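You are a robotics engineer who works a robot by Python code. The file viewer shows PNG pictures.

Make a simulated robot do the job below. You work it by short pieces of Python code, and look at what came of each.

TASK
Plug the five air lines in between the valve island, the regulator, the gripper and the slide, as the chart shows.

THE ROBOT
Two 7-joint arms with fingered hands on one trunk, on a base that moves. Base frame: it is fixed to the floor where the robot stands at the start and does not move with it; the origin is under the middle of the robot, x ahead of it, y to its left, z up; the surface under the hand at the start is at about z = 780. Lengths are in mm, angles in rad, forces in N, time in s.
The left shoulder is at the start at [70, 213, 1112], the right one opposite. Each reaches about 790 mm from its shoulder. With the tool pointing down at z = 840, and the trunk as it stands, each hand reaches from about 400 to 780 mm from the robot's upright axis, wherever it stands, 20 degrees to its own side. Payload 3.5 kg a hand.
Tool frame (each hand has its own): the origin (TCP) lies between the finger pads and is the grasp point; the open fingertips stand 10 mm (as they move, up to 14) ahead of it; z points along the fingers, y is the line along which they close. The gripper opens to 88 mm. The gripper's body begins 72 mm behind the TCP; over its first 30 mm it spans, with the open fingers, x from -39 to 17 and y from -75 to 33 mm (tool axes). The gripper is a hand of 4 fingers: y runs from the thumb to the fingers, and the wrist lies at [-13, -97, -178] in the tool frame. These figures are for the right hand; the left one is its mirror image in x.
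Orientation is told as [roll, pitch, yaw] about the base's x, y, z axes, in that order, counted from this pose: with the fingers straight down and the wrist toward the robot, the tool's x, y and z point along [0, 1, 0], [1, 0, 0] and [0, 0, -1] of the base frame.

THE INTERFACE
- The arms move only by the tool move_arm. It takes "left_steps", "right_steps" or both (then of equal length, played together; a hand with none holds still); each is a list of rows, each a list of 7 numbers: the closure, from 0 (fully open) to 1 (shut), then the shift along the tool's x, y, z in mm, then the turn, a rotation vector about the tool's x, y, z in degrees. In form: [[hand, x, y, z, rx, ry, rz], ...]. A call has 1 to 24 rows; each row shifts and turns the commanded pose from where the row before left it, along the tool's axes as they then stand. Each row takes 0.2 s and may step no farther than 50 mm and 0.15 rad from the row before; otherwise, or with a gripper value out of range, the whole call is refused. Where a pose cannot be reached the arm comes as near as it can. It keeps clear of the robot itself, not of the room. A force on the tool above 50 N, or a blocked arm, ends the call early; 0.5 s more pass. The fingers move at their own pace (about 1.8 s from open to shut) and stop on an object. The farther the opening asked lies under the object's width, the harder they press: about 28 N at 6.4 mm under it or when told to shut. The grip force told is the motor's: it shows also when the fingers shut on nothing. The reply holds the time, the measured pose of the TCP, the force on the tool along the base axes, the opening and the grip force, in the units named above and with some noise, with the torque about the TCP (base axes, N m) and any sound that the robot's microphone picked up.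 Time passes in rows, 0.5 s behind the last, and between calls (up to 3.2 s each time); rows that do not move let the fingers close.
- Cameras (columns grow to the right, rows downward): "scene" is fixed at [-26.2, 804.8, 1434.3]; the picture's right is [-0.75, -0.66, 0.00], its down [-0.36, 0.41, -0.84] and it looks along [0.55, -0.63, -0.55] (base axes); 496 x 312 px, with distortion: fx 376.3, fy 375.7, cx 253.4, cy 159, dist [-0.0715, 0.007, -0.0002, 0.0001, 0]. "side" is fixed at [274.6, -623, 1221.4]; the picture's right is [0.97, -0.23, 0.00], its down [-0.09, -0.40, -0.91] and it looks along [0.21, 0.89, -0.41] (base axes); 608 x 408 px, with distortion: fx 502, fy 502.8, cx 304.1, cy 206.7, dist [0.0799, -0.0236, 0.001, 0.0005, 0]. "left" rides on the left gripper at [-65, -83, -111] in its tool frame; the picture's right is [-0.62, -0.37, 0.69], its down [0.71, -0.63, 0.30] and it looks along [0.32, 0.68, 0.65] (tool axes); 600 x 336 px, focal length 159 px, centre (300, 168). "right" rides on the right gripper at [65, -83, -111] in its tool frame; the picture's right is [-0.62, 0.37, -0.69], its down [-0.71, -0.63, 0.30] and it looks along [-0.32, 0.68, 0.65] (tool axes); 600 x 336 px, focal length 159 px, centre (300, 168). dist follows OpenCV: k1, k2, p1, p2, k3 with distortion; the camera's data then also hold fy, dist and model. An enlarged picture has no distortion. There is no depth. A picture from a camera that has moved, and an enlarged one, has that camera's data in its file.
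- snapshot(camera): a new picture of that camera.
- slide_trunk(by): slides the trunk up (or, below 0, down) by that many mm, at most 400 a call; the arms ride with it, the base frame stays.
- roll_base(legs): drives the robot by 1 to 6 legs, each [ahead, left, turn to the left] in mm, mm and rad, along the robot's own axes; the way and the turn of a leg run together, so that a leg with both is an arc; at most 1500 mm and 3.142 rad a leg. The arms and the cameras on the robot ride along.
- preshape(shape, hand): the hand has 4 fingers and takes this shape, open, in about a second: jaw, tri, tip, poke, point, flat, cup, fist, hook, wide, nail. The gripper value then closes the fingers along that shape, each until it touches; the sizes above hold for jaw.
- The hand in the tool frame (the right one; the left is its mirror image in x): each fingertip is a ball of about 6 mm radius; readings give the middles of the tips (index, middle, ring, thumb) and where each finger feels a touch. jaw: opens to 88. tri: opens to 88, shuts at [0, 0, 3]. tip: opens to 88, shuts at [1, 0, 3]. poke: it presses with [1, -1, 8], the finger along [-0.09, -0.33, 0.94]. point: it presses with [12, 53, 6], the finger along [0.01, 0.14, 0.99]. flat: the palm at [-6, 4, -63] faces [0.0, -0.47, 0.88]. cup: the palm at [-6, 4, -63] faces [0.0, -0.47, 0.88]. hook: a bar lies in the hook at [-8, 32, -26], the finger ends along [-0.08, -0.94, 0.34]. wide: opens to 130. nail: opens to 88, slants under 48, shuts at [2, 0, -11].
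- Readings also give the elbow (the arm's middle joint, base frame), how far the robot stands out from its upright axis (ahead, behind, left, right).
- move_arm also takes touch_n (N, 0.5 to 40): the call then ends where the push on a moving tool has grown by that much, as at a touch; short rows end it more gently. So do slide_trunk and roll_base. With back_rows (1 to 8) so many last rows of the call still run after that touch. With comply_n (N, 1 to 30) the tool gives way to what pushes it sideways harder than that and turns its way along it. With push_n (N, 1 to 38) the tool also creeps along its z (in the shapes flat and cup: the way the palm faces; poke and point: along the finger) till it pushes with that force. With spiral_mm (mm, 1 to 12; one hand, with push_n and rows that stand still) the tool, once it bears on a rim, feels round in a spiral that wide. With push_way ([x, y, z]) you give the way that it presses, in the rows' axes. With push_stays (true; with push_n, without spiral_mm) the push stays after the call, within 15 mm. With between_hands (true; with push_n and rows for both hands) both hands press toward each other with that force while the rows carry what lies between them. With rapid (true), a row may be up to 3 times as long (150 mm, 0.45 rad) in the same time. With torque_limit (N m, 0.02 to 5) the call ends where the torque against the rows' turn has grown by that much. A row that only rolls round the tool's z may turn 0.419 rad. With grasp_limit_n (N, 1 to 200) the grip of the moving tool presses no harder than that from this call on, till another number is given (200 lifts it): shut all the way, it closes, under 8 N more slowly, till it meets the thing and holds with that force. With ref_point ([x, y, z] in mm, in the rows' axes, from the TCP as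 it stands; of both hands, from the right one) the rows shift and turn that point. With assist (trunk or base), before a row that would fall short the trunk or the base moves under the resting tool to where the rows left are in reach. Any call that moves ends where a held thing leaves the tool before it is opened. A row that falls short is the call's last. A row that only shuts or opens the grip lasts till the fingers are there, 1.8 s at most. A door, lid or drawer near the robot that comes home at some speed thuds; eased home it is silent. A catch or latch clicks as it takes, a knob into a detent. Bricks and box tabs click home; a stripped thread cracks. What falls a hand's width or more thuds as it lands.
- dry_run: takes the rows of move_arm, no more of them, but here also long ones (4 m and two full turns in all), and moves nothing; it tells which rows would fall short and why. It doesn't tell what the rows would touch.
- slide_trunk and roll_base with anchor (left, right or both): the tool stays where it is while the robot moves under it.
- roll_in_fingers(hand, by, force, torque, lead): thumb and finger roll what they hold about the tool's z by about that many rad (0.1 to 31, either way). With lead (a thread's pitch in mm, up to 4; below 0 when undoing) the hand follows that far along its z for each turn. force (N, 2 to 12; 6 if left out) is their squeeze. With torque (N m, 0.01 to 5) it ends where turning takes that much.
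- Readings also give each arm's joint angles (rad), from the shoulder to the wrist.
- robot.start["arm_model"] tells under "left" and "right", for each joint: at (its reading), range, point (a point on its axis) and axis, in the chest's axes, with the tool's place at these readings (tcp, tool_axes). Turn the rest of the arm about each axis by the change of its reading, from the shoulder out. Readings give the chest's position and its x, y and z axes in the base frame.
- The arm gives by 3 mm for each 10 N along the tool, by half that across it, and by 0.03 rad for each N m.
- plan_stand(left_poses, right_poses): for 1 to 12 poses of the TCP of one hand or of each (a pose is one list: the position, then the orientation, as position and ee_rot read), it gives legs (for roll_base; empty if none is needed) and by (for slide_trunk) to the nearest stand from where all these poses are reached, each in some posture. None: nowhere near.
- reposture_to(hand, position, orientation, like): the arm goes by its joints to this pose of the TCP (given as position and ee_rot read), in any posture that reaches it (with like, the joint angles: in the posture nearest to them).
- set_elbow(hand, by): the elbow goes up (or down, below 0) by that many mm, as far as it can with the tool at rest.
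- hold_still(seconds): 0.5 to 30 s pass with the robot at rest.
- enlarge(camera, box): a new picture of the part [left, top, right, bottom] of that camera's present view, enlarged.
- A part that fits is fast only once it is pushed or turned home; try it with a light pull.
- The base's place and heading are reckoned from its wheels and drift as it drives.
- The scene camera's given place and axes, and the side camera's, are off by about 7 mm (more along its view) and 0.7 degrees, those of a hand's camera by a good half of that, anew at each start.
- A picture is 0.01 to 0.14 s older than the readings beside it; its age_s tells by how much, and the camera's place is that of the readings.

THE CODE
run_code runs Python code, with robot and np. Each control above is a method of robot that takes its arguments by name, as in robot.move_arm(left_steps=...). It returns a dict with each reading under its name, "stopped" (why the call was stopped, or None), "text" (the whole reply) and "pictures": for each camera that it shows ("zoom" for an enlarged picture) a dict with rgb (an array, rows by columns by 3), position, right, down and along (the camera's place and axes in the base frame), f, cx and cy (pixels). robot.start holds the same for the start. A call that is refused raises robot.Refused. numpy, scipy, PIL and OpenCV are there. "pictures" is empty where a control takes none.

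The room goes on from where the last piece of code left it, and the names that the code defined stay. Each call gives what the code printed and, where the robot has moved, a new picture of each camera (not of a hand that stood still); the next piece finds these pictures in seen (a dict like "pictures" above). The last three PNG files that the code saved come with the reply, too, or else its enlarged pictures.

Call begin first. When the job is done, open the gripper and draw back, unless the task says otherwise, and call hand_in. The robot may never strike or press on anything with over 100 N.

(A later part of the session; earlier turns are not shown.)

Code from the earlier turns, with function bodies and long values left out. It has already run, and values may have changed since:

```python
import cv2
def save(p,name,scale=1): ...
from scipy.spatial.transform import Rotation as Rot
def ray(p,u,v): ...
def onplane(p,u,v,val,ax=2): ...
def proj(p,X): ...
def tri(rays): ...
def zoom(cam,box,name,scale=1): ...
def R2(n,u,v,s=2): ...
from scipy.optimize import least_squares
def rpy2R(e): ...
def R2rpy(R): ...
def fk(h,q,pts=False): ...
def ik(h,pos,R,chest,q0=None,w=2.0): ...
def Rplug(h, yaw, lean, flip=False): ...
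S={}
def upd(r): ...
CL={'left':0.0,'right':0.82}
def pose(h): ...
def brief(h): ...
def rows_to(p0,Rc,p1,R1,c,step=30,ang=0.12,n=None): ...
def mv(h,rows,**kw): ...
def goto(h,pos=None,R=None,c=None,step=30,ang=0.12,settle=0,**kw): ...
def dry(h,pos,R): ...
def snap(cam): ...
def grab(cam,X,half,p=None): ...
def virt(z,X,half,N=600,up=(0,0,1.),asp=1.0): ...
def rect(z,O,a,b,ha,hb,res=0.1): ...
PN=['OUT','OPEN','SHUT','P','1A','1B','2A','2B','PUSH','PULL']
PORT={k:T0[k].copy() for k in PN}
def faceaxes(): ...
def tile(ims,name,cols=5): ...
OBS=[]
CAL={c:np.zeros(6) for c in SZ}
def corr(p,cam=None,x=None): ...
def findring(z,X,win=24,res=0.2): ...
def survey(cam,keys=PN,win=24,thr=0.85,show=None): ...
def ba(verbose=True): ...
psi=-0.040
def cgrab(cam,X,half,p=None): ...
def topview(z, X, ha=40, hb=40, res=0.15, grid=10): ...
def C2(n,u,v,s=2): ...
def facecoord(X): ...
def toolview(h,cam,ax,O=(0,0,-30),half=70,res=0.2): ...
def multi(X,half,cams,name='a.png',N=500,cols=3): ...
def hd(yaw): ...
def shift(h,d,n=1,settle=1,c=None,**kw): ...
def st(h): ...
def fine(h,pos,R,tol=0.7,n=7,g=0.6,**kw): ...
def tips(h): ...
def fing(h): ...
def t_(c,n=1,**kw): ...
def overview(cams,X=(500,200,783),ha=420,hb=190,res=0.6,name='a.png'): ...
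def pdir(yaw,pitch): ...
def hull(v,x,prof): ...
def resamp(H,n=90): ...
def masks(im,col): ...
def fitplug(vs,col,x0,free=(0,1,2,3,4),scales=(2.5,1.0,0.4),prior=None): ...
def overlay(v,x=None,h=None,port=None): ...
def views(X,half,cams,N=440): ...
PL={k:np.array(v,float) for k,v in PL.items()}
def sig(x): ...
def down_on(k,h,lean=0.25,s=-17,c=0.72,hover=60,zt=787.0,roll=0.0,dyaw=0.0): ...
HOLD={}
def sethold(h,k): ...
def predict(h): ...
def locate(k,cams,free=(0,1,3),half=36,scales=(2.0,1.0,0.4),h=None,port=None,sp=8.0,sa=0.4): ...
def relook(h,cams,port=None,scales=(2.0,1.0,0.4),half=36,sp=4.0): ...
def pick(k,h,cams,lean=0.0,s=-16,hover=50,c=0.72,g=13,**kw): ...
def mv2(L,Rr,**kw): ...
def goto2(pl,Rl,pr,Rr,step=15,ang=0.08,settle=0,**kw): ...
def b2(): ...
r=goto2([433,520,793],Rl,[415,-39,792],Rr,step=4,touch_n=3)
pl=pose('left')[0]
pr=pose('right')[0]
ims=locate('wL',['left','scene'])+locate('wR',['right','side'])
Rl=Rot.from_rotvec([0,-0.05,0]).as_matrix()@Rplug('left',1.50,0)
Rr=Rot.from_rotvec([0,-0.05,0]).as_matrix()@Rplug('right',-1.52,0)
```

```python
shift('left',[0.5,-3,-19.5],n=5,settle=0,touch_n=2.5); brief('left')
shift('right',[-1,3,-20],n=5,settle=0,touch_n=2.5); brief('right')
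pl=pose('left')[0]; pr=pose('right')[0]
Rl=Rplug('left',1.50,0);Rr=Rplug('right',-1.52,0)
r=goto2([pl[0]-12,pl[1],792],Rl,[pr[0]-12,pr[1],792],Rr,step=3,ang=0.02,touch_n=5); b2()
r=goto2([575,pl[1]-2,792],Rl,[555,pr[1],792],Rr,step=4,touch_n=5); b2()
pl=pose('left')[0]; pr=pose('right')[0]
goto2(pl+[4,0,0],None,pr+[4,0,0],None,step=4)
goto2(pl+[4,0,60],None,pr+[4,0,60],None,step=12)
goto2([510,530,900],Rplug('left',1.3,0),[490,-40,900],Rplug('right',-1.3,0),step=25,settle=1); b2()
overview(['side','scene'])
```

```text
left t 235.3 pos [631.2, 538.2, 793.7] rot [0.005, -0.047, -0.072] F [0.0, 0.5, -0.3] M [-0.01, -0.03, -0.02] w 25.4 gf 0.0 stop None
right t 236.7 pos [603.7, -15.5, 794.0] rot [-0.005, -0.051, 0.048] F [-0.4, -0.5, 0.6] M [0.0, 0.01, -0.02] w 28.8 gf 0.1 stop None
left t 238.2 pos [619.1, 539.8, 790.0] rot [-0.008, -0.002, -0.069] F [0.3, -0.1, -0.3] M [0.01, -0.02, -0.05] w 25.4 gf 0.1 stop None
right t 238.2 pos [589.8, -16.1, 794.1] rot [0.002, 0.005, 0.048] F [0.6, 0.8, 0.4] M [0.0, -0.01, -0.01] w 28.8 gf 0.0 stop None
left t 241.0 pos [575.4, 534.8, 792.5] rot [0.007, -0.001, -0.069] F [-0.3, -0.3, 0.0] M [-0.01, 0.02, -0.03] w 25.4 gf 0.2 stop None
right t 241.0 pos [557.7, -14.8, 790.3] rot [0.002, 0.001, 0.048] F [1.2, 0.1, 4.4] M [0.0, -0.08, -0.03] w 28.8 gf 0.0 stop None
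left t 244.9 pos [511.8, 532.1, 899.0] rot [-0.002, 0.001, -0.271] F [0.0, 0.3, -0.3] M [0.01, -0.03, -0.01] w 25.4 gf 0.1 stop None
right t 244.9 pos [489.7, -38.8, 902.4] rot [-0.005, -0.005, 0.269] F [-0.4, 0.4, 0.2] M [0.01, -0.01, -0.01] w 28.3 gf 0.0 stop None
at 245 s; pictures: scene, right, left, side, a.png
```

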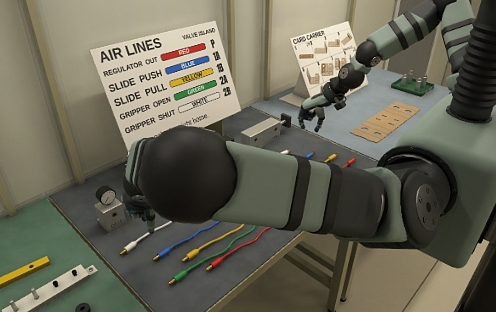

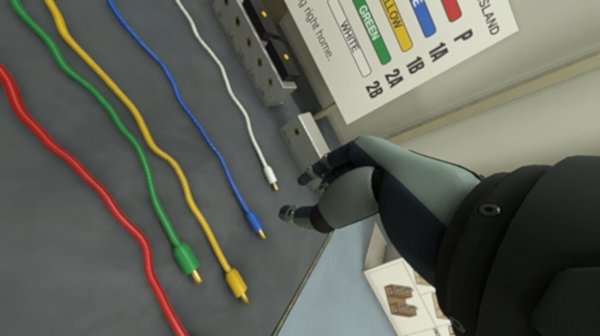

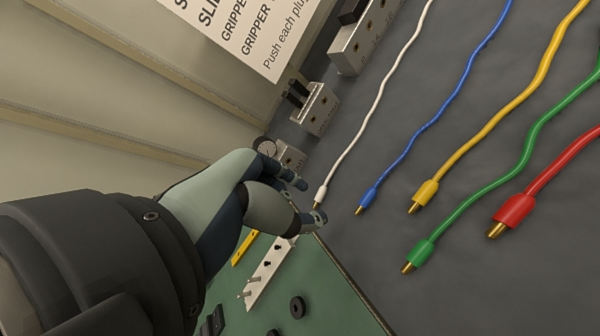

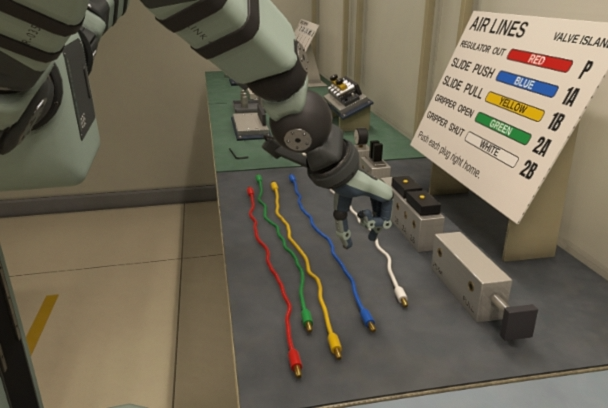

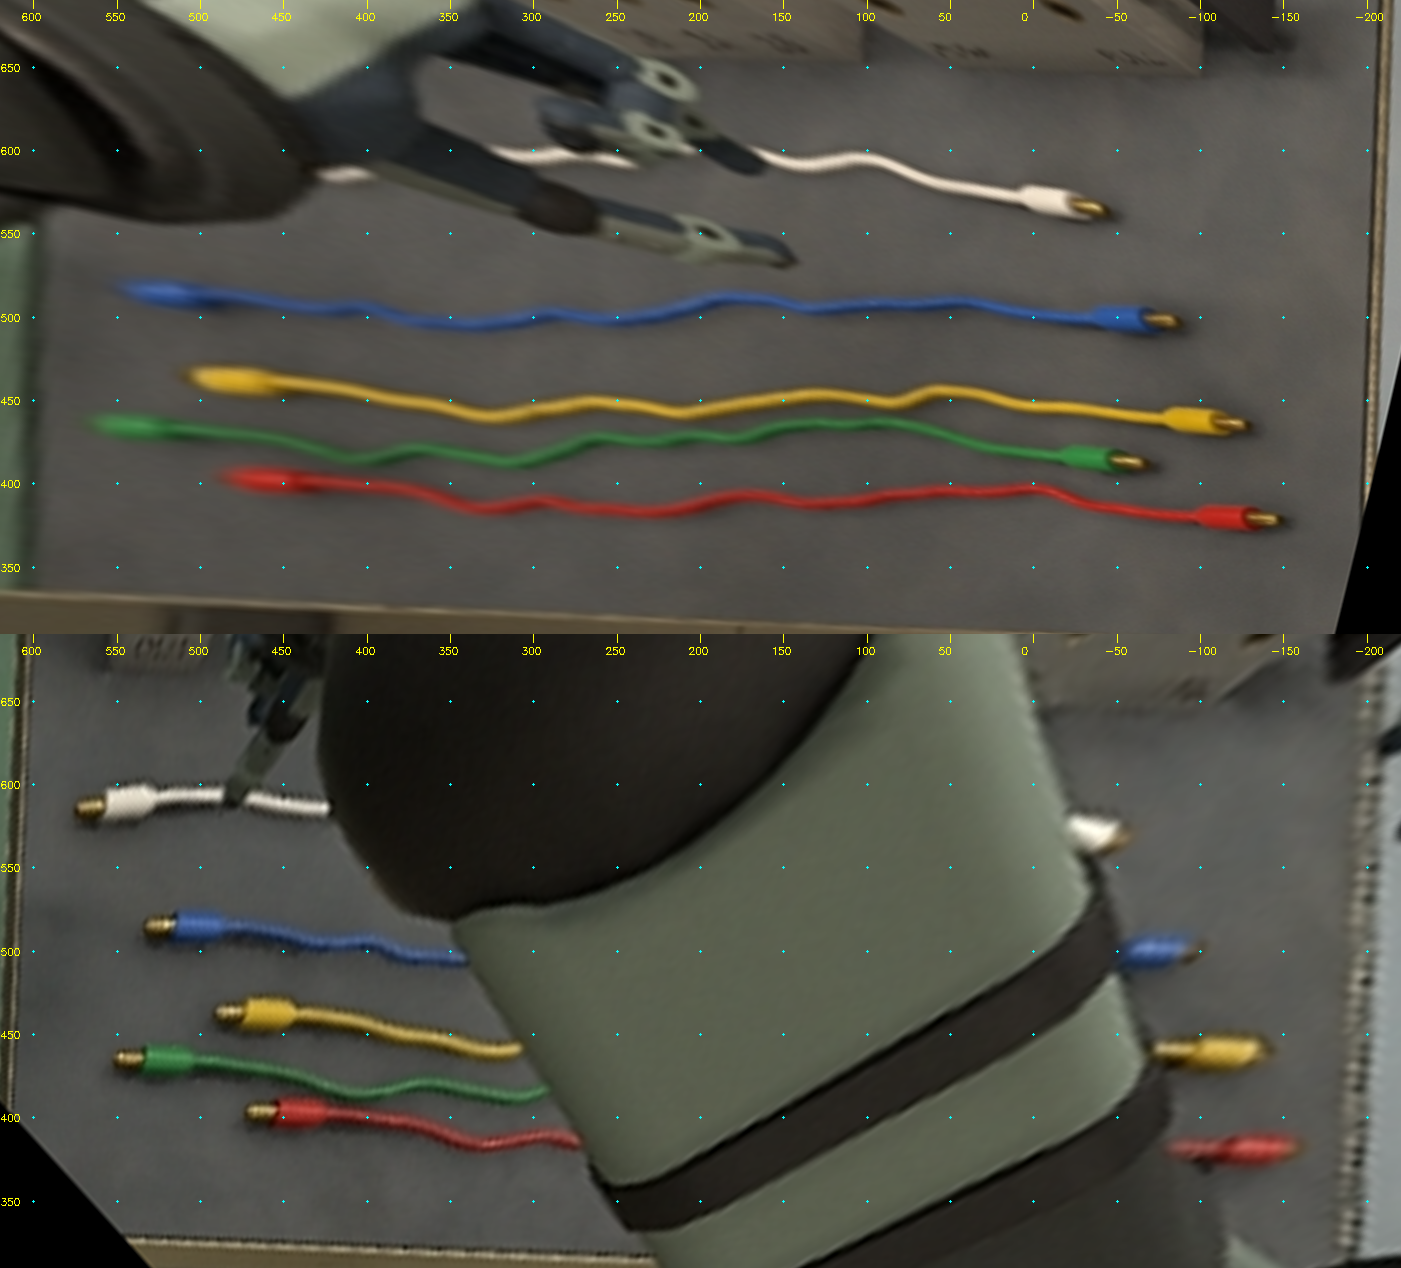

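```python
mv2([[0.5,0,0,0,0,0,0]],[[0.5,0,0,0,0,0,0]])
upd(robot.preshape(shape='tri',hand='left')); upd(robot.preshape(shape='tri',hand='right'))
mv2([[0.72,0,0,0,0,0,0]]*8,[[0.72,0,0,0,0,0,0]]*8)
ODO=np.zeros(3); OC=np.array([650,200,0.])
def o2w(p): return Rot.from_rotvec([0,0,ODO[2]]).apply(np.array(p,float)-OC)+OC+[ODO[0],ODO[1],0]
def pose(h): return o2w(S[h+'_position']),Rot.from_rotvec([0,0,ODO[2]]).as_matrix()@rpy2R(S[h+'_ee_rot'])
def corr(p,cam=None,x=None):
    cam=cam or p['cam']; x=CAL[cam] if x is None else x
    M=np.array([p['right'],p['down'],p['along']]).T
    U,_,Vt=np.linalg.svd(M); M=U@Vt; pos=p['position']
    if cam in('left','right'): M=Rot.from_rotvec([0,0,ODO[2]]).as_matrix()@M; pos=o2w(pos)
    M2=M@Rot.from_rotvec(x[3:]).as_matrix(); q=dict(p)
    q.update(position=pos+M@x[:3],right=M2[:,0],down=M2[:,1],along=M2[:,2],cam=cam); return q
def ringobs(cams=('left','right'),keys=PN,thr=0.93,win=16):
    out=[]
    for cam in cams:
        n0=len(OBS); survey(cam,keys,win=win,thr=thr)
        for o in OBS[n0:]: out.append((cam,o[1],ray(corr(o[2]),*o[3])))
        del OBS[n0:]
    return out
def odofit(ob):
    def f(x):
        Rz=Rot.from_rotvec([0,0,x[2]]); e=[]
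        for cam,k,(o,d) in ob:
            o=Rz.apply(o-OC)+OC+[x[0],x[1],x[3]]; d=Rz.apply(d); L=PORT[k]-o; e+=list(L-(L@d)*d)
        return np.r_[e,x[3]*2]
    s=least_squares(f,np.zeros(4),x_scale=[1,1,.002,1]); print('odo fit',s.x[[0,1,3]],round(s.x[2],4),'rms',np.sqrt(np.mean(s.fun**2))); return s.x
goto2([520,400,900],Rplug('left',0.7,0.1),[510,0,900],Rplug('right',-0.7,0.1),step=25,settle=2)
x_before=odofit(ringobs())
r=upd(robot.roll_base(legs=[[65,0,0]],touch_n=8)); print(r['stopped'],S['robot x, y, heading'],S['stands out'])
upd(robot.hold_still(seconds=1))
x_after=odofit(ringobs())
save(snap('scene'),'a.png',2)
```

```text
left [('OUT', 0.97, [-0.0, -0.2, -0.2]), ('OPEN', 0.24), ('SHUT', 0.47), ('P', 0.97, [0.0, 0.8, 0.0]), ('1A', 0.98, [0.0, 1.0, -0.2]), ('1B', 0.97, [0.0, 1.2, 0.0]), ('2A', 0.96, [0.1, 1.4, 0.0]), ('2B', 0.94, [0.1, 1.4, 0.0]), ('PUSH', 0.93), ('PULL', 0.95, [0.1, 2.4, 0.2])]
right [('OUT', 0.95, [0.1, 2.8, -1.4]), ('OPEN', 0.93, [0.1, 1.8, -1.2]), ('SHUT', 0.94, [0.1, 1.4, -1.2]), ('P', 0.96, [0.0, 0.6, -1.0]), ('1A', 0.96, [0.0, 0.4, -1.0]), ('1B', 0.96, [0.0, 0.4, -1.0]), ('2A', 0.96, [0.0, 0.2, -1.0]), ('2B', 0.96, [0.0, 0.0, -0.8]), ('PUSH', 0.94, [-0.0, -0.2, -0.8]), ('PULL', 0.95, [-0.0, -0.6, -0.6])]
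odo fit [-0.19 -0.31  0.55] -0.0024 rms 0.3690087058404292
None [62.4, 195.8, 0.004] [559.0, 265.0, 472.0, 463.0]
left [('OUT', 0.97, [0.0, 0.8, 0.0]), ('OPEN', 0.19), ('SHUT', 0.96, [0.0, 1.0, 0.4]), ('P', 0.97, [0.0, 1.2, 0.6]), ('1A', 0.97, [0.1, 1.4, 0.6]), ('1B', 0.96, [0.1, 1.8, 0.8]), ('2A', 0.96, [0.1, 1.8, 0.8]), ('2B', 0.95, [0.1, 1.8, 1.0]), ('PUSH', 0.94, [0.1, 2.6, 1.2])]
right [('OPEN', 0.89), ('SHUT', 0.91), ('P', 0.94, [0.0, 0.6, -1.2]), ('1A', 0.94, [0.0, 0.6, -1.2]), ('1B', 0.95, [0.0, 0.6, -1.2]), ('2A', 0.95, [0.0, 0.4, -1.0]), ('2B', 0.95, [0.0, 0.2, -1.0]), ('PUSH', 0.95, [0.0, 0.0, -0.4]), ('PULL', 0.97, [0.0, 0.2, -0.2])]
odo fit [-0.47 -0.53  0.37] -0.0005 rms 0.41104002363718195
at 257 s; pictures: scene, right, left, side, a.png
```

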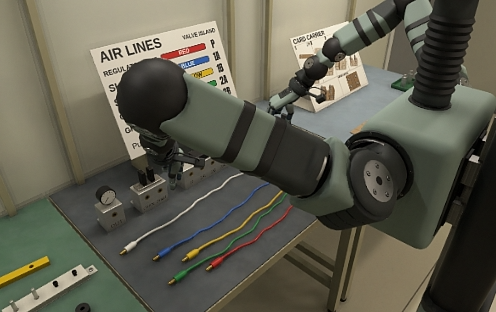

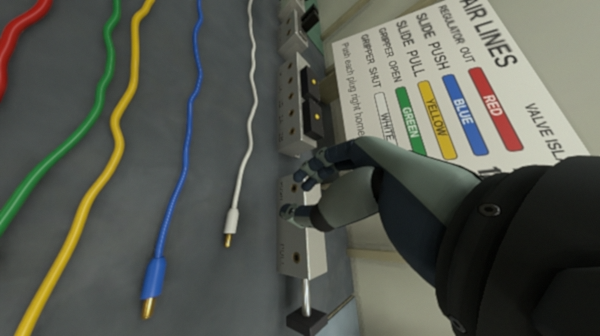

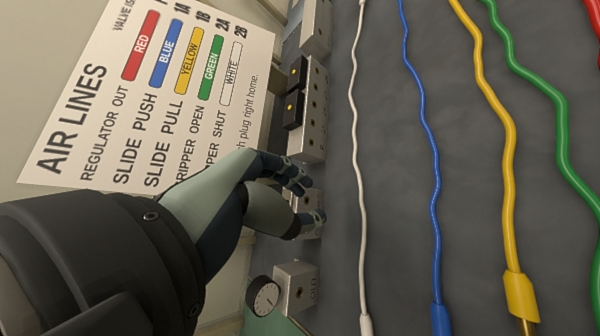

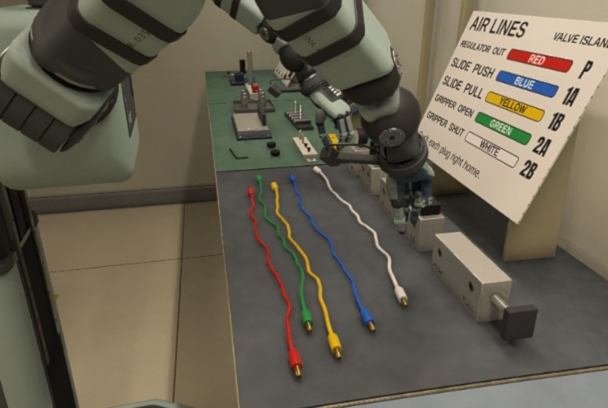

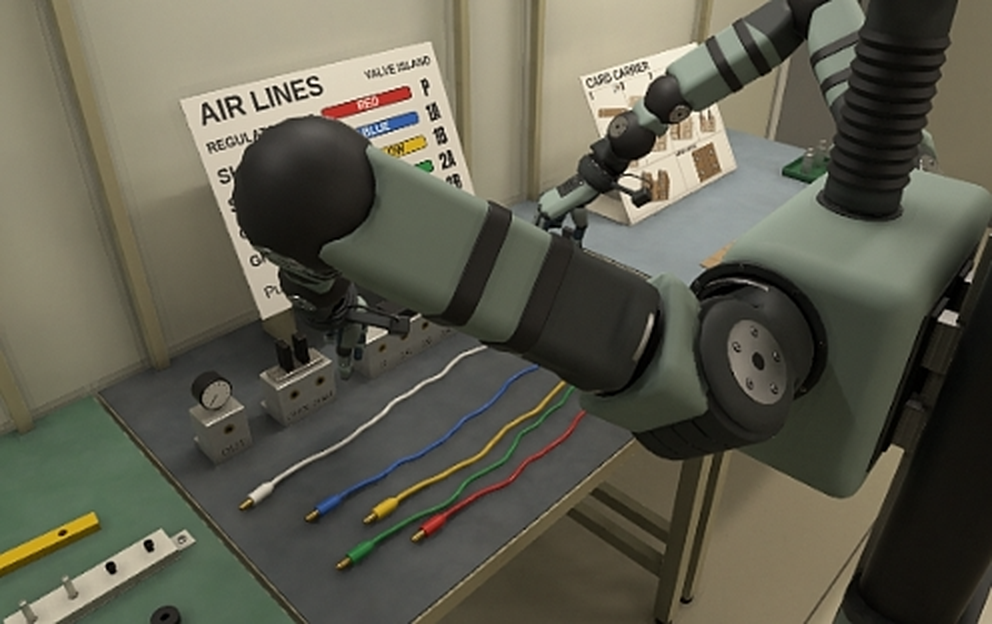

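```python
def pick(k,h,cams,lean=0.0,s=-16,hover=50,c=0.72,g=13,push=5,**kw):
    G=down_on(k,h,lean=lean,s=s,hover=hover,c=c,**kw)
    for i in range(3):
        mv(h,[[c,0,0,0,0,0,0]]*5,push_n=push+i*0.7); brief(h)
        if S[h+'_position'][2]<789.9+7*lean: break
    mv(h,[[1,0,0,0,0,0,0]]*8,grasp_limit_n=8,push_n=push); brief(h); fing(h); print(tips(h)[[0,1,3]])
    r=shift(h,[0,0,16],n=4,settle=0)
    mv(h,[[1,0,0,0,0,0,0]]*4,grasp_limit_n=g); brief(h); fing(h)
    sg=-1 if h=='right' else 1
    HOLD[h]=(k,np.array([sg*abs(s),-3.0,1.5]),np.array([sg*1.0,-0.04,0.0]))
    return relook(h,cams)
goto2([545,520,880],Rplug('left',1.2,0),[530,-30,880],Rplug('right',-1.2,0),step=25,settle=1)
PL['wL']=np.array([585,558,787,1.68,0]); PL['wR']=np.array([566,-32,787,-1.72,0])
ims=locate('wL',['left','scene'],scales=(4,2,1,0.4))+locate('wR',['right','side'],scales=(4,2,1,0.4)); tile(ims,'b.png',4)
```

```text
wL [583.01 560.38 787.  ] [1.71 0.  ] score 0.49
wR [563.98 -33.67 787.  ] [-1.73  0.  ] score 0.61
at 259 s; pictures: scene, right, left, side, b.png
```

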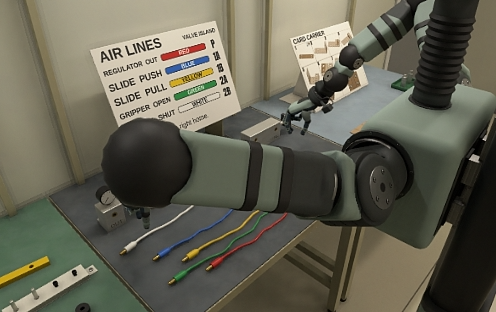

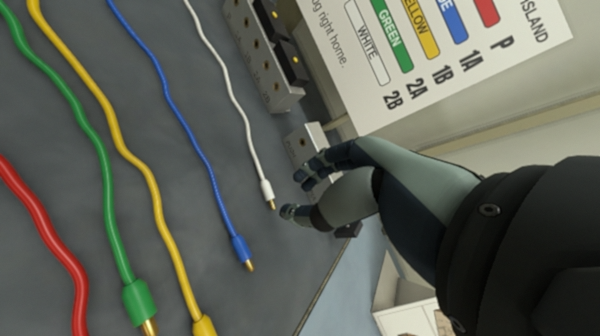

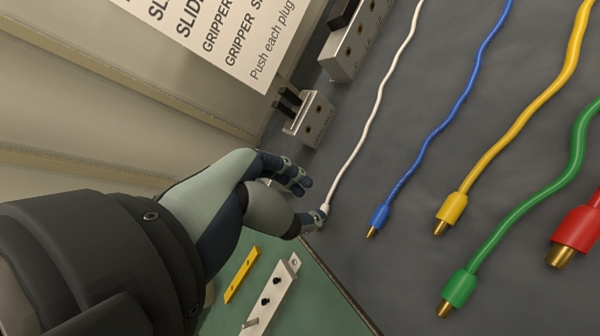

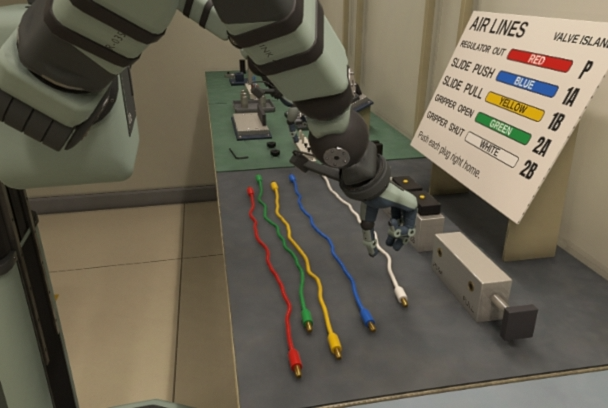

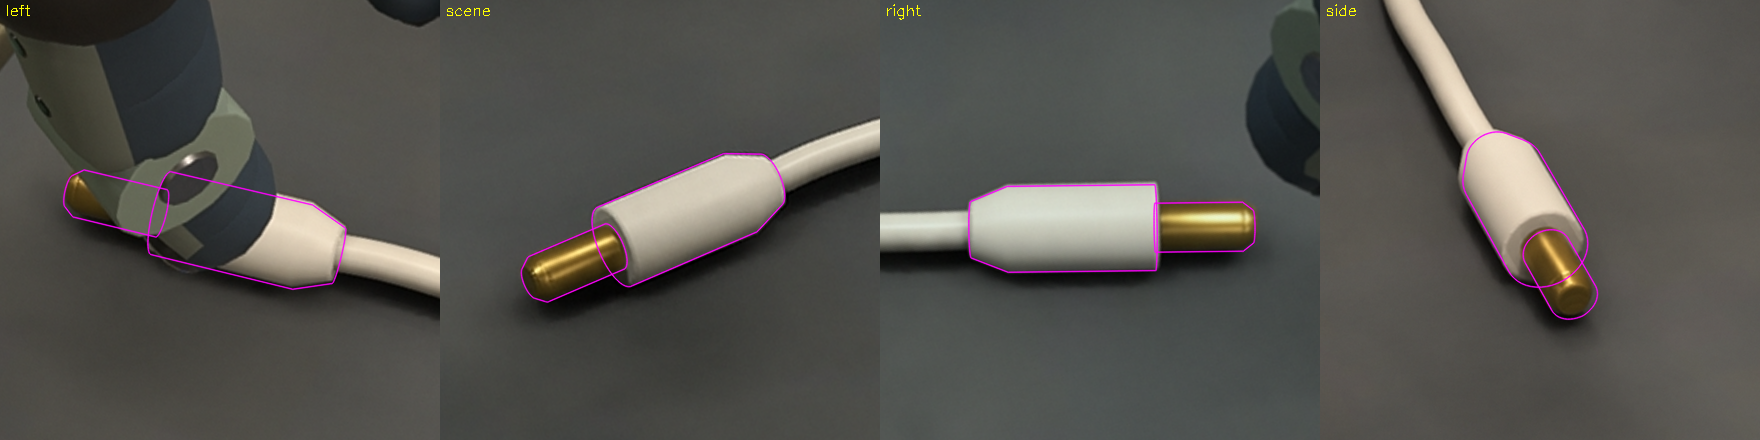

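```python
ims=pick('wR','right',['right','side'])
ims+=locate('wL',['left','scene'],scales=(4,2,1,0.4)); tile(ims,'a.png',4)
```

```text
STOPPED: stopped in row 5 (right hand): the force on the tool changed by as much as was asked; the commanded pose now lies on the row's line, as far along as the tool got
right t 268.7 pos [566.9, -17.5, 790.6] rot [-0.002, -0.003, -0.155] F [1.2, 0.3, 0.2] M [0.0, 0.0, 0.01] w 24.8 gf 0.0 stop stopped in row 5 (right hand): the force on the tool changed by as much as was asked; the commanded pose now lies on the row's line, as far along as the tool got
aim [566.49 -17.87 790.  ]
  tips [[6.8, 17.6, 2.7], [-6.8, 18.4, 3.3], [-21.1, -6.9, -45.7], [-0.2, -18.6, 3.1]] touch [None, None, None, [3.4, -21.6, 10.5]]
[[585.35 -13.51 787.94]
 [584.04 -27.07 787.37]
 [548.5  -14.83 787.44]]
right t 269.9 pos [566.8, -17.3, 790.3] rot [-0.002, 0.001, -0.156] F [0.2, 0.0, 4.8] M [0.03, 0.1, -0.02] w 24.9 gf 0.0 stop None
right t 271.1 pos [567.1, -17.1, 790.3] rot [-0.002, 0.0, -0.156] F [-1.1, 0.0, 5.9] M [-0.01, 0.17, 0.0] w 25.0 gf 0.0 stop None
right t 272.6 pos [566.4, -17.4, 790.2] rot [-0.002, 0.0, -0.156] F [-0.6, 0.0, 5.4] M [0.04, 0.11, 0.01] w 25.9 gf 0.1 stop None
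right t 274.6 pos [566.2, -17.1, 789.9] rot [-0.002, 0.001, -0.156] F [-0.9, 0.5, 5.2] M [0.06, 0.1, 0.03] w 9.5 gf 7.8 stop None
  tips [[6.6, 7.8, 3.6], [-7.1, 6.8, 3.6], [-21.4, -6.5, -51.3], [-0.3, -14.2, 1.9]] touch [[5.9, 5.5, 2.4], [-6.1, 2.9, 1.7], None, [0.2, -12.6, 5.6]]
[[574.93 -11.8  786.28]
 [571.81 -25.18 786.31]
 [552.12 -15.19 788.01]]
right t 276.8 pos [566.0, -17.1, 802.7] rot [-0.002, -0.002, -0.155] F [0.3, 0.1, -0.3] M [0.02, 0.01, 0.0] w 8.0 gf 12.9 stop None
  tips [[6.6, 7.8, 3.6], [-8.2, 6.4, 3.4], [-21.4, -4.0, -55.4], [0.1, -13.3, 2.0]] touch [[5.3, 5.3, 2.2], [-8.0, 3.9, 1.6], None, [-0.7, -9.3, 4.2]]
wR [558.76 -34.03 800.69] [-1.82  0.01] score 0.38
   pred [560.57 -32.45 801.23  -1.77   0.  ]  in hand [-17.84  -4.55   2.04] [-1.   -0.09 -0.01]
wL [585.82 558.27 787.  ] [1.7 0. ] score 0.45
at 277 s; pictures: scene, right, side, a.png
```

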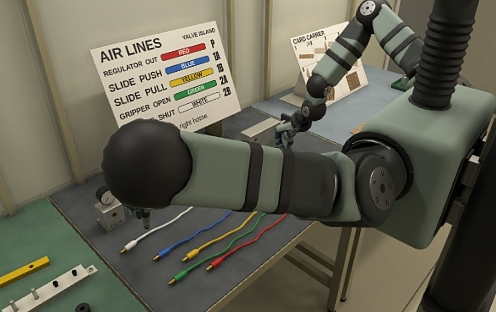

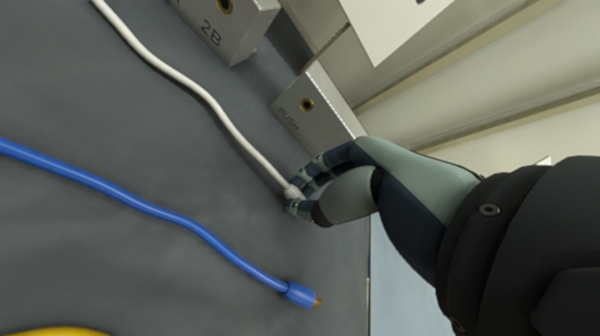

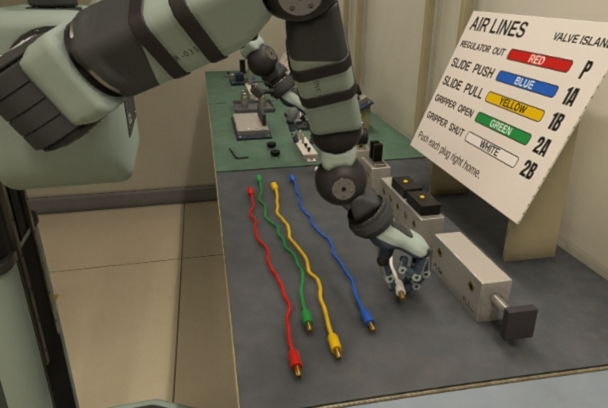

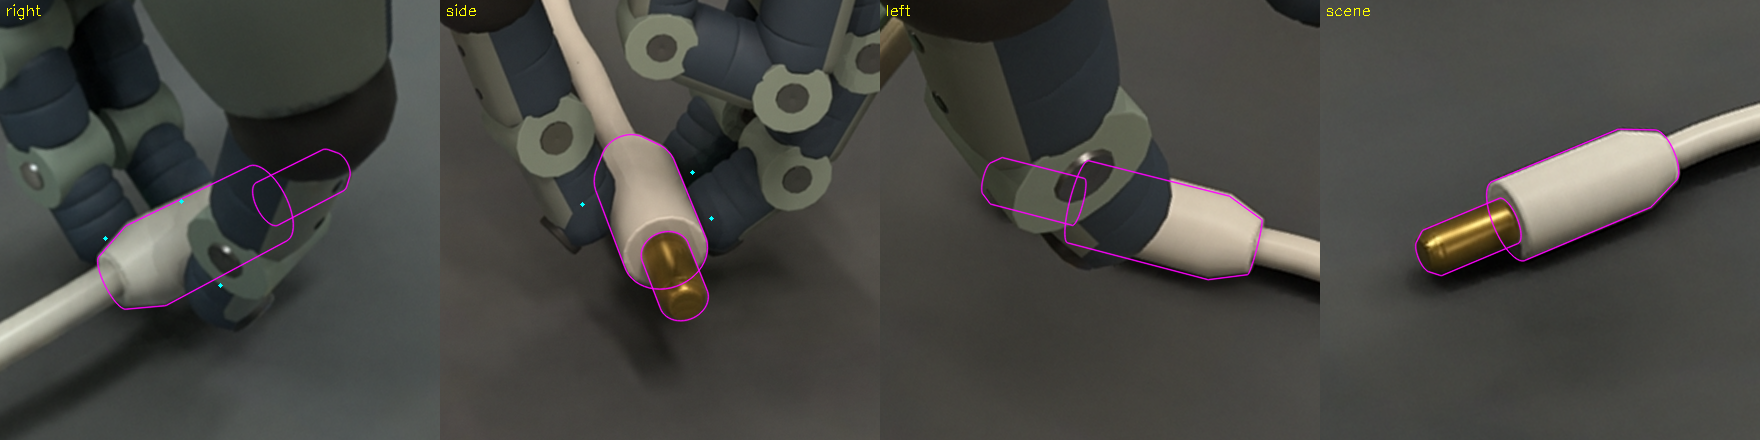

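```python
ims=pick('wL','left',['left','scene']); tile(ims,'a.png',4); brief('right')
```

```text
STOPPED: stopped in row 7 (left hand): the force on the tool changed by as much as was asked; the commanded pose now lies on the row's line, as far along as the tool got
left t 284.5 pos [588.4, 543.9, 789.1] rot [0.002, 0.004, 0.135] F [-1.1, 0.6, 0.5] M [0.04, -0.02, -0.01] w 26.0 gf 0.0 stop stopped in row 7 (left hand): the force on the tool changed by as much as was asked; the commanded pose now lies on the row's line, as far along as the tool got
aim [587.93 542.41 790.  ]
  tips [[-6.9, 17.8, 2.5], [6.7, 18.1, 3.4], [21.2, -7.1, -46.8], [-0.6, -18.4, 0.7]] touch [[-2.3, 36.5, -29.4], None, None, None]
[[606.96 539.46 786.52]
 [605.42 552.98 785.64]
 [570.25 540.83 788.47]]
left t 286.0 pos [588.5, 542.6, 790.2] rot [0.0, 0.002, 0.135] F [0.1, 0.1, 5.6] M [-0.05, 0.04, 0.03] w 21.7 gf 0.1 stop None
left t 287.5 pos [588.9, 543.1, 790.0] rot [0.0, -0.004, 0.138] F [-0.6, 2.1, 5.8] M [0.01, -0.09, 0.0] w 24.3 gf 0.0 stop None
left t 288.8 pos [589.5, 540.6, 788.3] rot [-0.002, -0.003, 0.138] F [-0.1, -0.3, 6.3] M [-0.04, -0.01, 0.06] w 25.0 gf 0.1 stop None
left t 290.9 pos [589.4, 540.9, 788.6] rot [0.0, -0.004, 0.138] F [0.9, 0.8, 5.4] M [-0.01, -0.06, 0.02] w 7.4 gf 7.6 stop None
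  tips [[-8.0, 8.4, 4.1], [8.3, 8.8, 2.5], [21.7, -6.3, -52.2], [-0.3, -11.3, 2.2]] touch [[-6.7, 6.5, 6.3], [7.1, 5.2, 2.8], None, [0.2, -7.7, 2.4]]
[[598.84 534.13 784.53]
 [596.98 550.33 786.14]
 [578.26 539.05 786.35]]
left t 292.9 pos [588.6, 543.8, 801.2] rot [-0.003, -0.002, 0.139] F [0.1, 0.3, 0.6] M [0.02, -0.01, 0.01] w 7.0 gf 13.0 stop None
  tips [[-8.0, 8.4, 4.1], [6.3, 9.2, 3.2], [20.3, -3.0, -54.6], [-0.3, -11.3, 2.2]] touch [[-7.8, 3.9, 3.3], [6.7, 5.5, 3.7], None, [-0.2, -7.5, 2.5]]
wL [581.78 559.79 799.78] [1.68 0.05] score 0.34
   pred [583.42 559.23 799.65   1.75  -0.  ]  in hand [16.78 -4.54  1.36] [ 1.    0.03 -0.06]
right t 292.9 pos [566.5, -18.2, 803.7] rot [-0.002, -0.002, -0.155] F [0.4, -0.7, 0.3] M [-0.02, 0.01, -0.01] w 6.7 gf 12.9 stop None
at 293 s; pictures: scene, left, side, a.png
```

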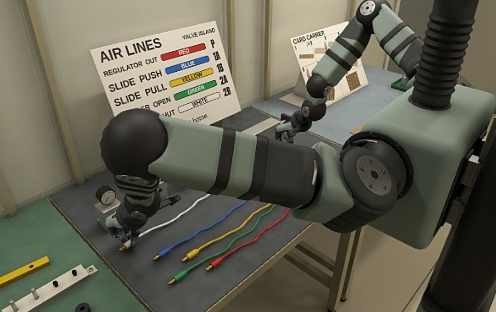

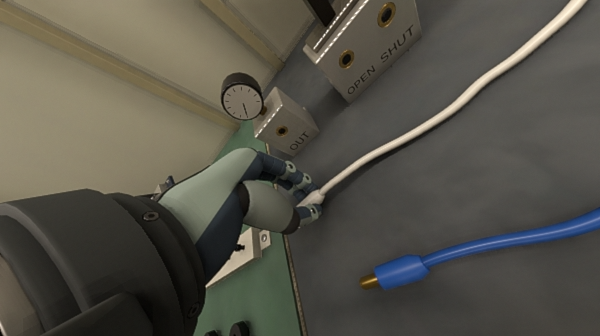

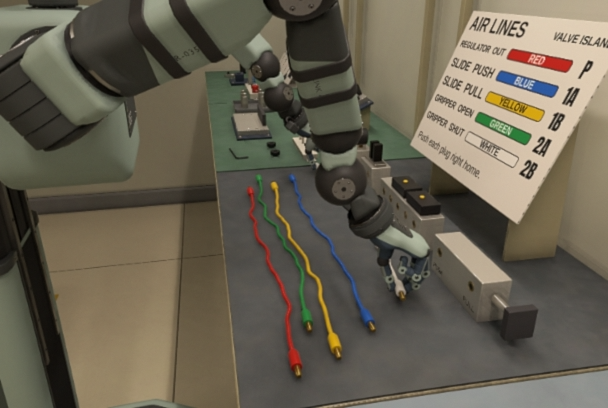

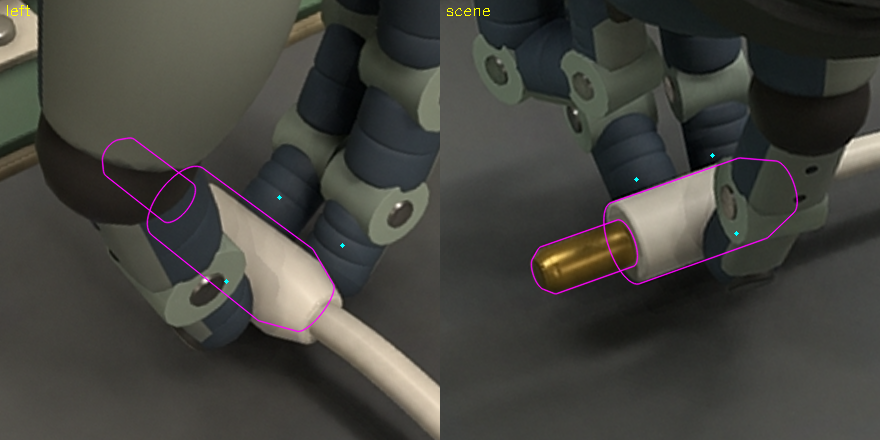

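```python
def upd(r):
    for h in('left','right'): S.pop(h+'_touch',None)
    for k,v in r.items():
        if k!='pictures': S[k]=v
    return r
def masks(im,col):
    f=cv2.GaussianBlur(im.astype(np.float32),(0,0),1.0); R,G_,B=f[...,0],f[...,1],f[...,2]; T=R+G_+B+20
    br=sig(((R-B)/T-0.16)*40)*sig((G_/(R+5)-0.55)*25)*sig((1.05-G_/(R+1))*25)
    if col=='r': m=sig(((R-G_)/T-0.25)*25)
    if col=='g': m=sig(((G_-R)/T-0.14)*35)*sig(((G_-B)/T-0.08)*35)
    if col=='b': m=sig(((B-R)/T-0.24)*35)*sig((B-60)/8)
    if col=='y': m=br
    if col=='w': m=np.clip((np.minimum(np.minimum(R,G_),B)-55)/110,0,1)**0.8
    return m,br
def bend(th0,th1,cen0,cen1,L,c1=None,n=20):
    # both hands along the elastica path; th: end angle from the chord
    a=pose('left');b=pose('right');Lr=[];Rr=[]
    cf=lambda th:L*(1-max(th,0)**2/4+max(th,0)**4/80)
    ex=0 if c1 is None else c1-cf(th1); e0=np.linalg.norm(a[0]-b[0])-cf(th0)
    for i in range(1,n+1):
        t=i/n; th=th0+(th1-th0)*t; cen=np.array(cen0)+(np.array(cen1)-cen0)*t; c=cf(th)+ex*t*t+e0*(1-t); u=hd(np.pi/2+psi)
        a2=(cen+u*c/2,Rplug('left',psi+np.pi/2-th,0)); b2_=(cen-u*c/2,Rplug('right',psi-np.pi/2+th,0))
        Lr+=rows_to(*a,*a2,CL['left'],n=1); Rr+=rows_to(*b,*b2_,CL['right'],n=1); a,b=a2,b2_
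    return mv2(Lr+[[CL['left'],0,0,0,0,0,0]],Rr+[[CL['right'],0,0,0,0,0,0]])
pl=pose('left')[0]; pr=pose('right')[0]; cen=(pl+pr)/2; L=np.linalg.norm(pl-pr); print(cen,L)
cen1=np.array([578,262,870.]); u=hd(np.pi/2+psi)
goto2(cen1+u*L/2,Rplug('left',psi+np.pi/2,0),cen1-u*L/2,Rplug('right',psi-np.pi/2,0),step=8,ang=0.03); b2()
bend(0,0.8,cen1,[578,262,890],L,n=14); b2()
ims=relook('right',['right','side'],scales=(1.5,0.4))+relook('left',['left','scene'],scales=(1.5,0.4)); tile(ims,'a.png',4)
```

```text
[577.55 262.8  802.45] 562.4399167911182
left t 295.3 pos [588.4, 543.3, 870.8] rot [0.001, 0.002, -0.045] F [-0.4, -1.8, -1.1] M [0.02, -0.01, -0.01] w 6.4 gf 13.6 stop None
right t 295.3 pos [566.8, -18.9, 869.4] rot [-0.003, -0.001, -0.045] F [0.8, 1.2, 0.3] M [0.0, 0.02, 0.04] w 6.5 gf 13.1 stop None
left t 298.6 pos [587.7, 498.4, 891.8] rot [0.002, -0.003, -0.841] F [0.3, 1.0, -1.1] M [0.01, -0.02, -0.02] w 6.3 gf 13.1 stop None
right t 298.6 pos [569.5, 25.7, 889.4] rot [0.006, 0.0, 0.761] F [0.9, -0.2, -0.8] M [-0.01, 0.03, -0.03] w 6.5 gf 13.1 stop None
wR [577.19  11.25 886.36] [-0.88  0.02] score 0.38
   pred [578.5    9.66 887.25  -0.9    0.  ]  in hand [-15.78  -4.4    2.94] [-1.   -0.07 -0.02]
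wL [596.55 512.81 889.96] [0.83 0.11] score 0.26
   pred [597.19 512.97 890.46   0.7    0.06]  in hand [16.2  -4.85  1.86] [ 0.99 -0.1  -0.1 ]
at 299 s; pictures: scene, right, left, side, a.png
```

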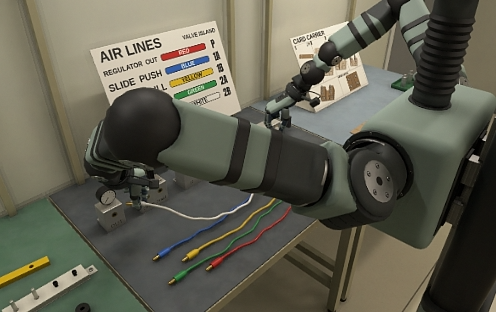

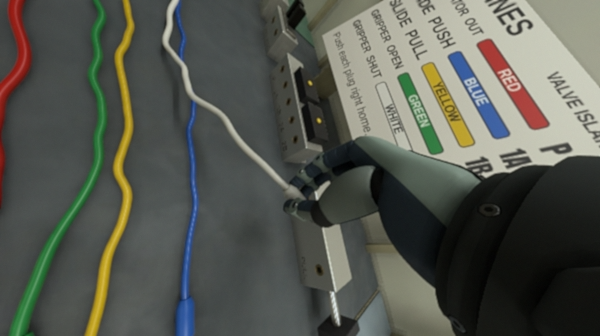

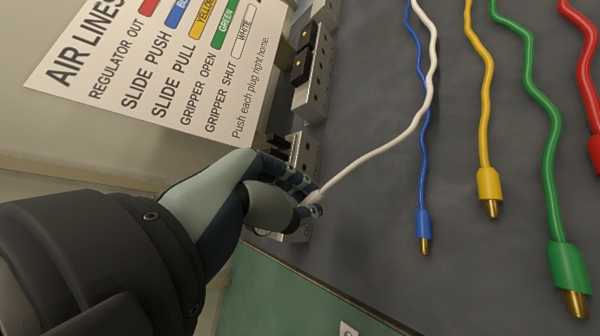

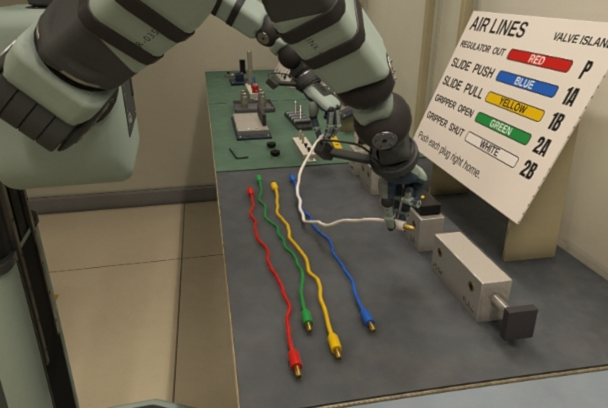

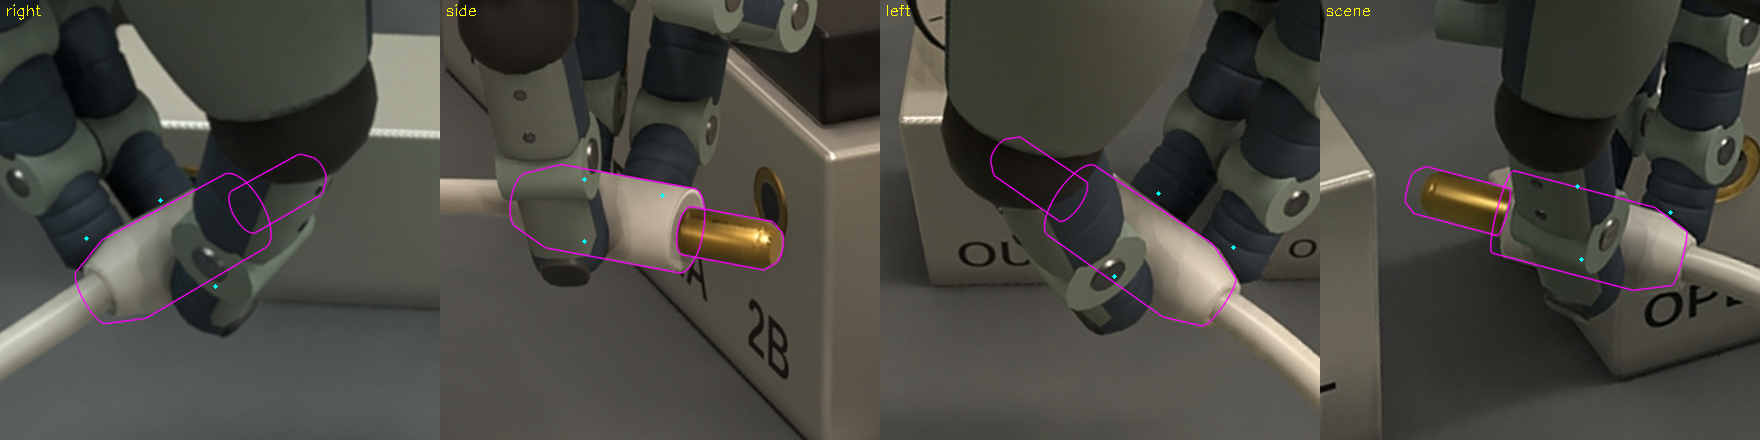

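```python
bend(0.8,np.pi/2,[578,262,890],[588,261,905],L,c1=266,n=16); b2()
save(snap('side'),'a.png',2)
n_,a_,b_=faceaxes()
r=goto2(PORT['SHUT']-55*n_+[0,0,3],Rplug('left',psi-0.04,0),PORT['2B']-55*n_+[0,0,3],Rplug('right',psi+0.07,0),step=6,settle=1); b2()
ims=relook('right',['right','side','left'],scales=(1.5,0.4),port='2B')+relook('left',['left','scene','right'],scales=(1.5,0.4),port='SHUT'); tile(ims,'b.png',3)
```

```text
left t 302.2 pos [593.3, 394.0, 902.8] rot [-0.009, 0.003, -1.605] F [0.2, -0.3, -0.7] M [0.0, 0.01, 0.02] w 6.3 gf 13.6 stop None
right t 302.2 pos [580.2, 128.2, 904.9] rot [0.0, 0.006, 1.536] F [0.1, -0.4, -0.4] M [-0.03, 0.02, 0.04] w 6.5 gf 13.5 stop None
left t 306.5 pos [610.5, 396.1, 827.2] rot [0.005, -0.001, -1.654] F [-0.2, 0.1, -0.3] M [0.01, 0.01, 0.01] w 6.6 gf 12.9 stop None
right t 306.5 pos [597.8, 130.9, 827.4] rot [-0.001, -0.003, 1.601] F [0.2, -0.3, 0.0] M [-0.05, -0.03, -0.01] w 6.9 gf 12.9 stop None
wR [616.38 129.53 824.05] [0.02 0.  ] score 0.3
   pred [613.71 126.99 824.46  -0.04   0.02]  in hand [-18.52  -1.94   3.36] [-1.   -0.01 -0.  ]
wL [627.36 397.37 824.77] [-0.12  0.05] score 0.16
   pred [627.06 399.58 825.42   0.02   0.11]  in hand [16.68 -2.67  2.51] [ 1.    0.04 -0.05]
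at 307 s; pictures: scene, right, left, side, a.png, b.png
```

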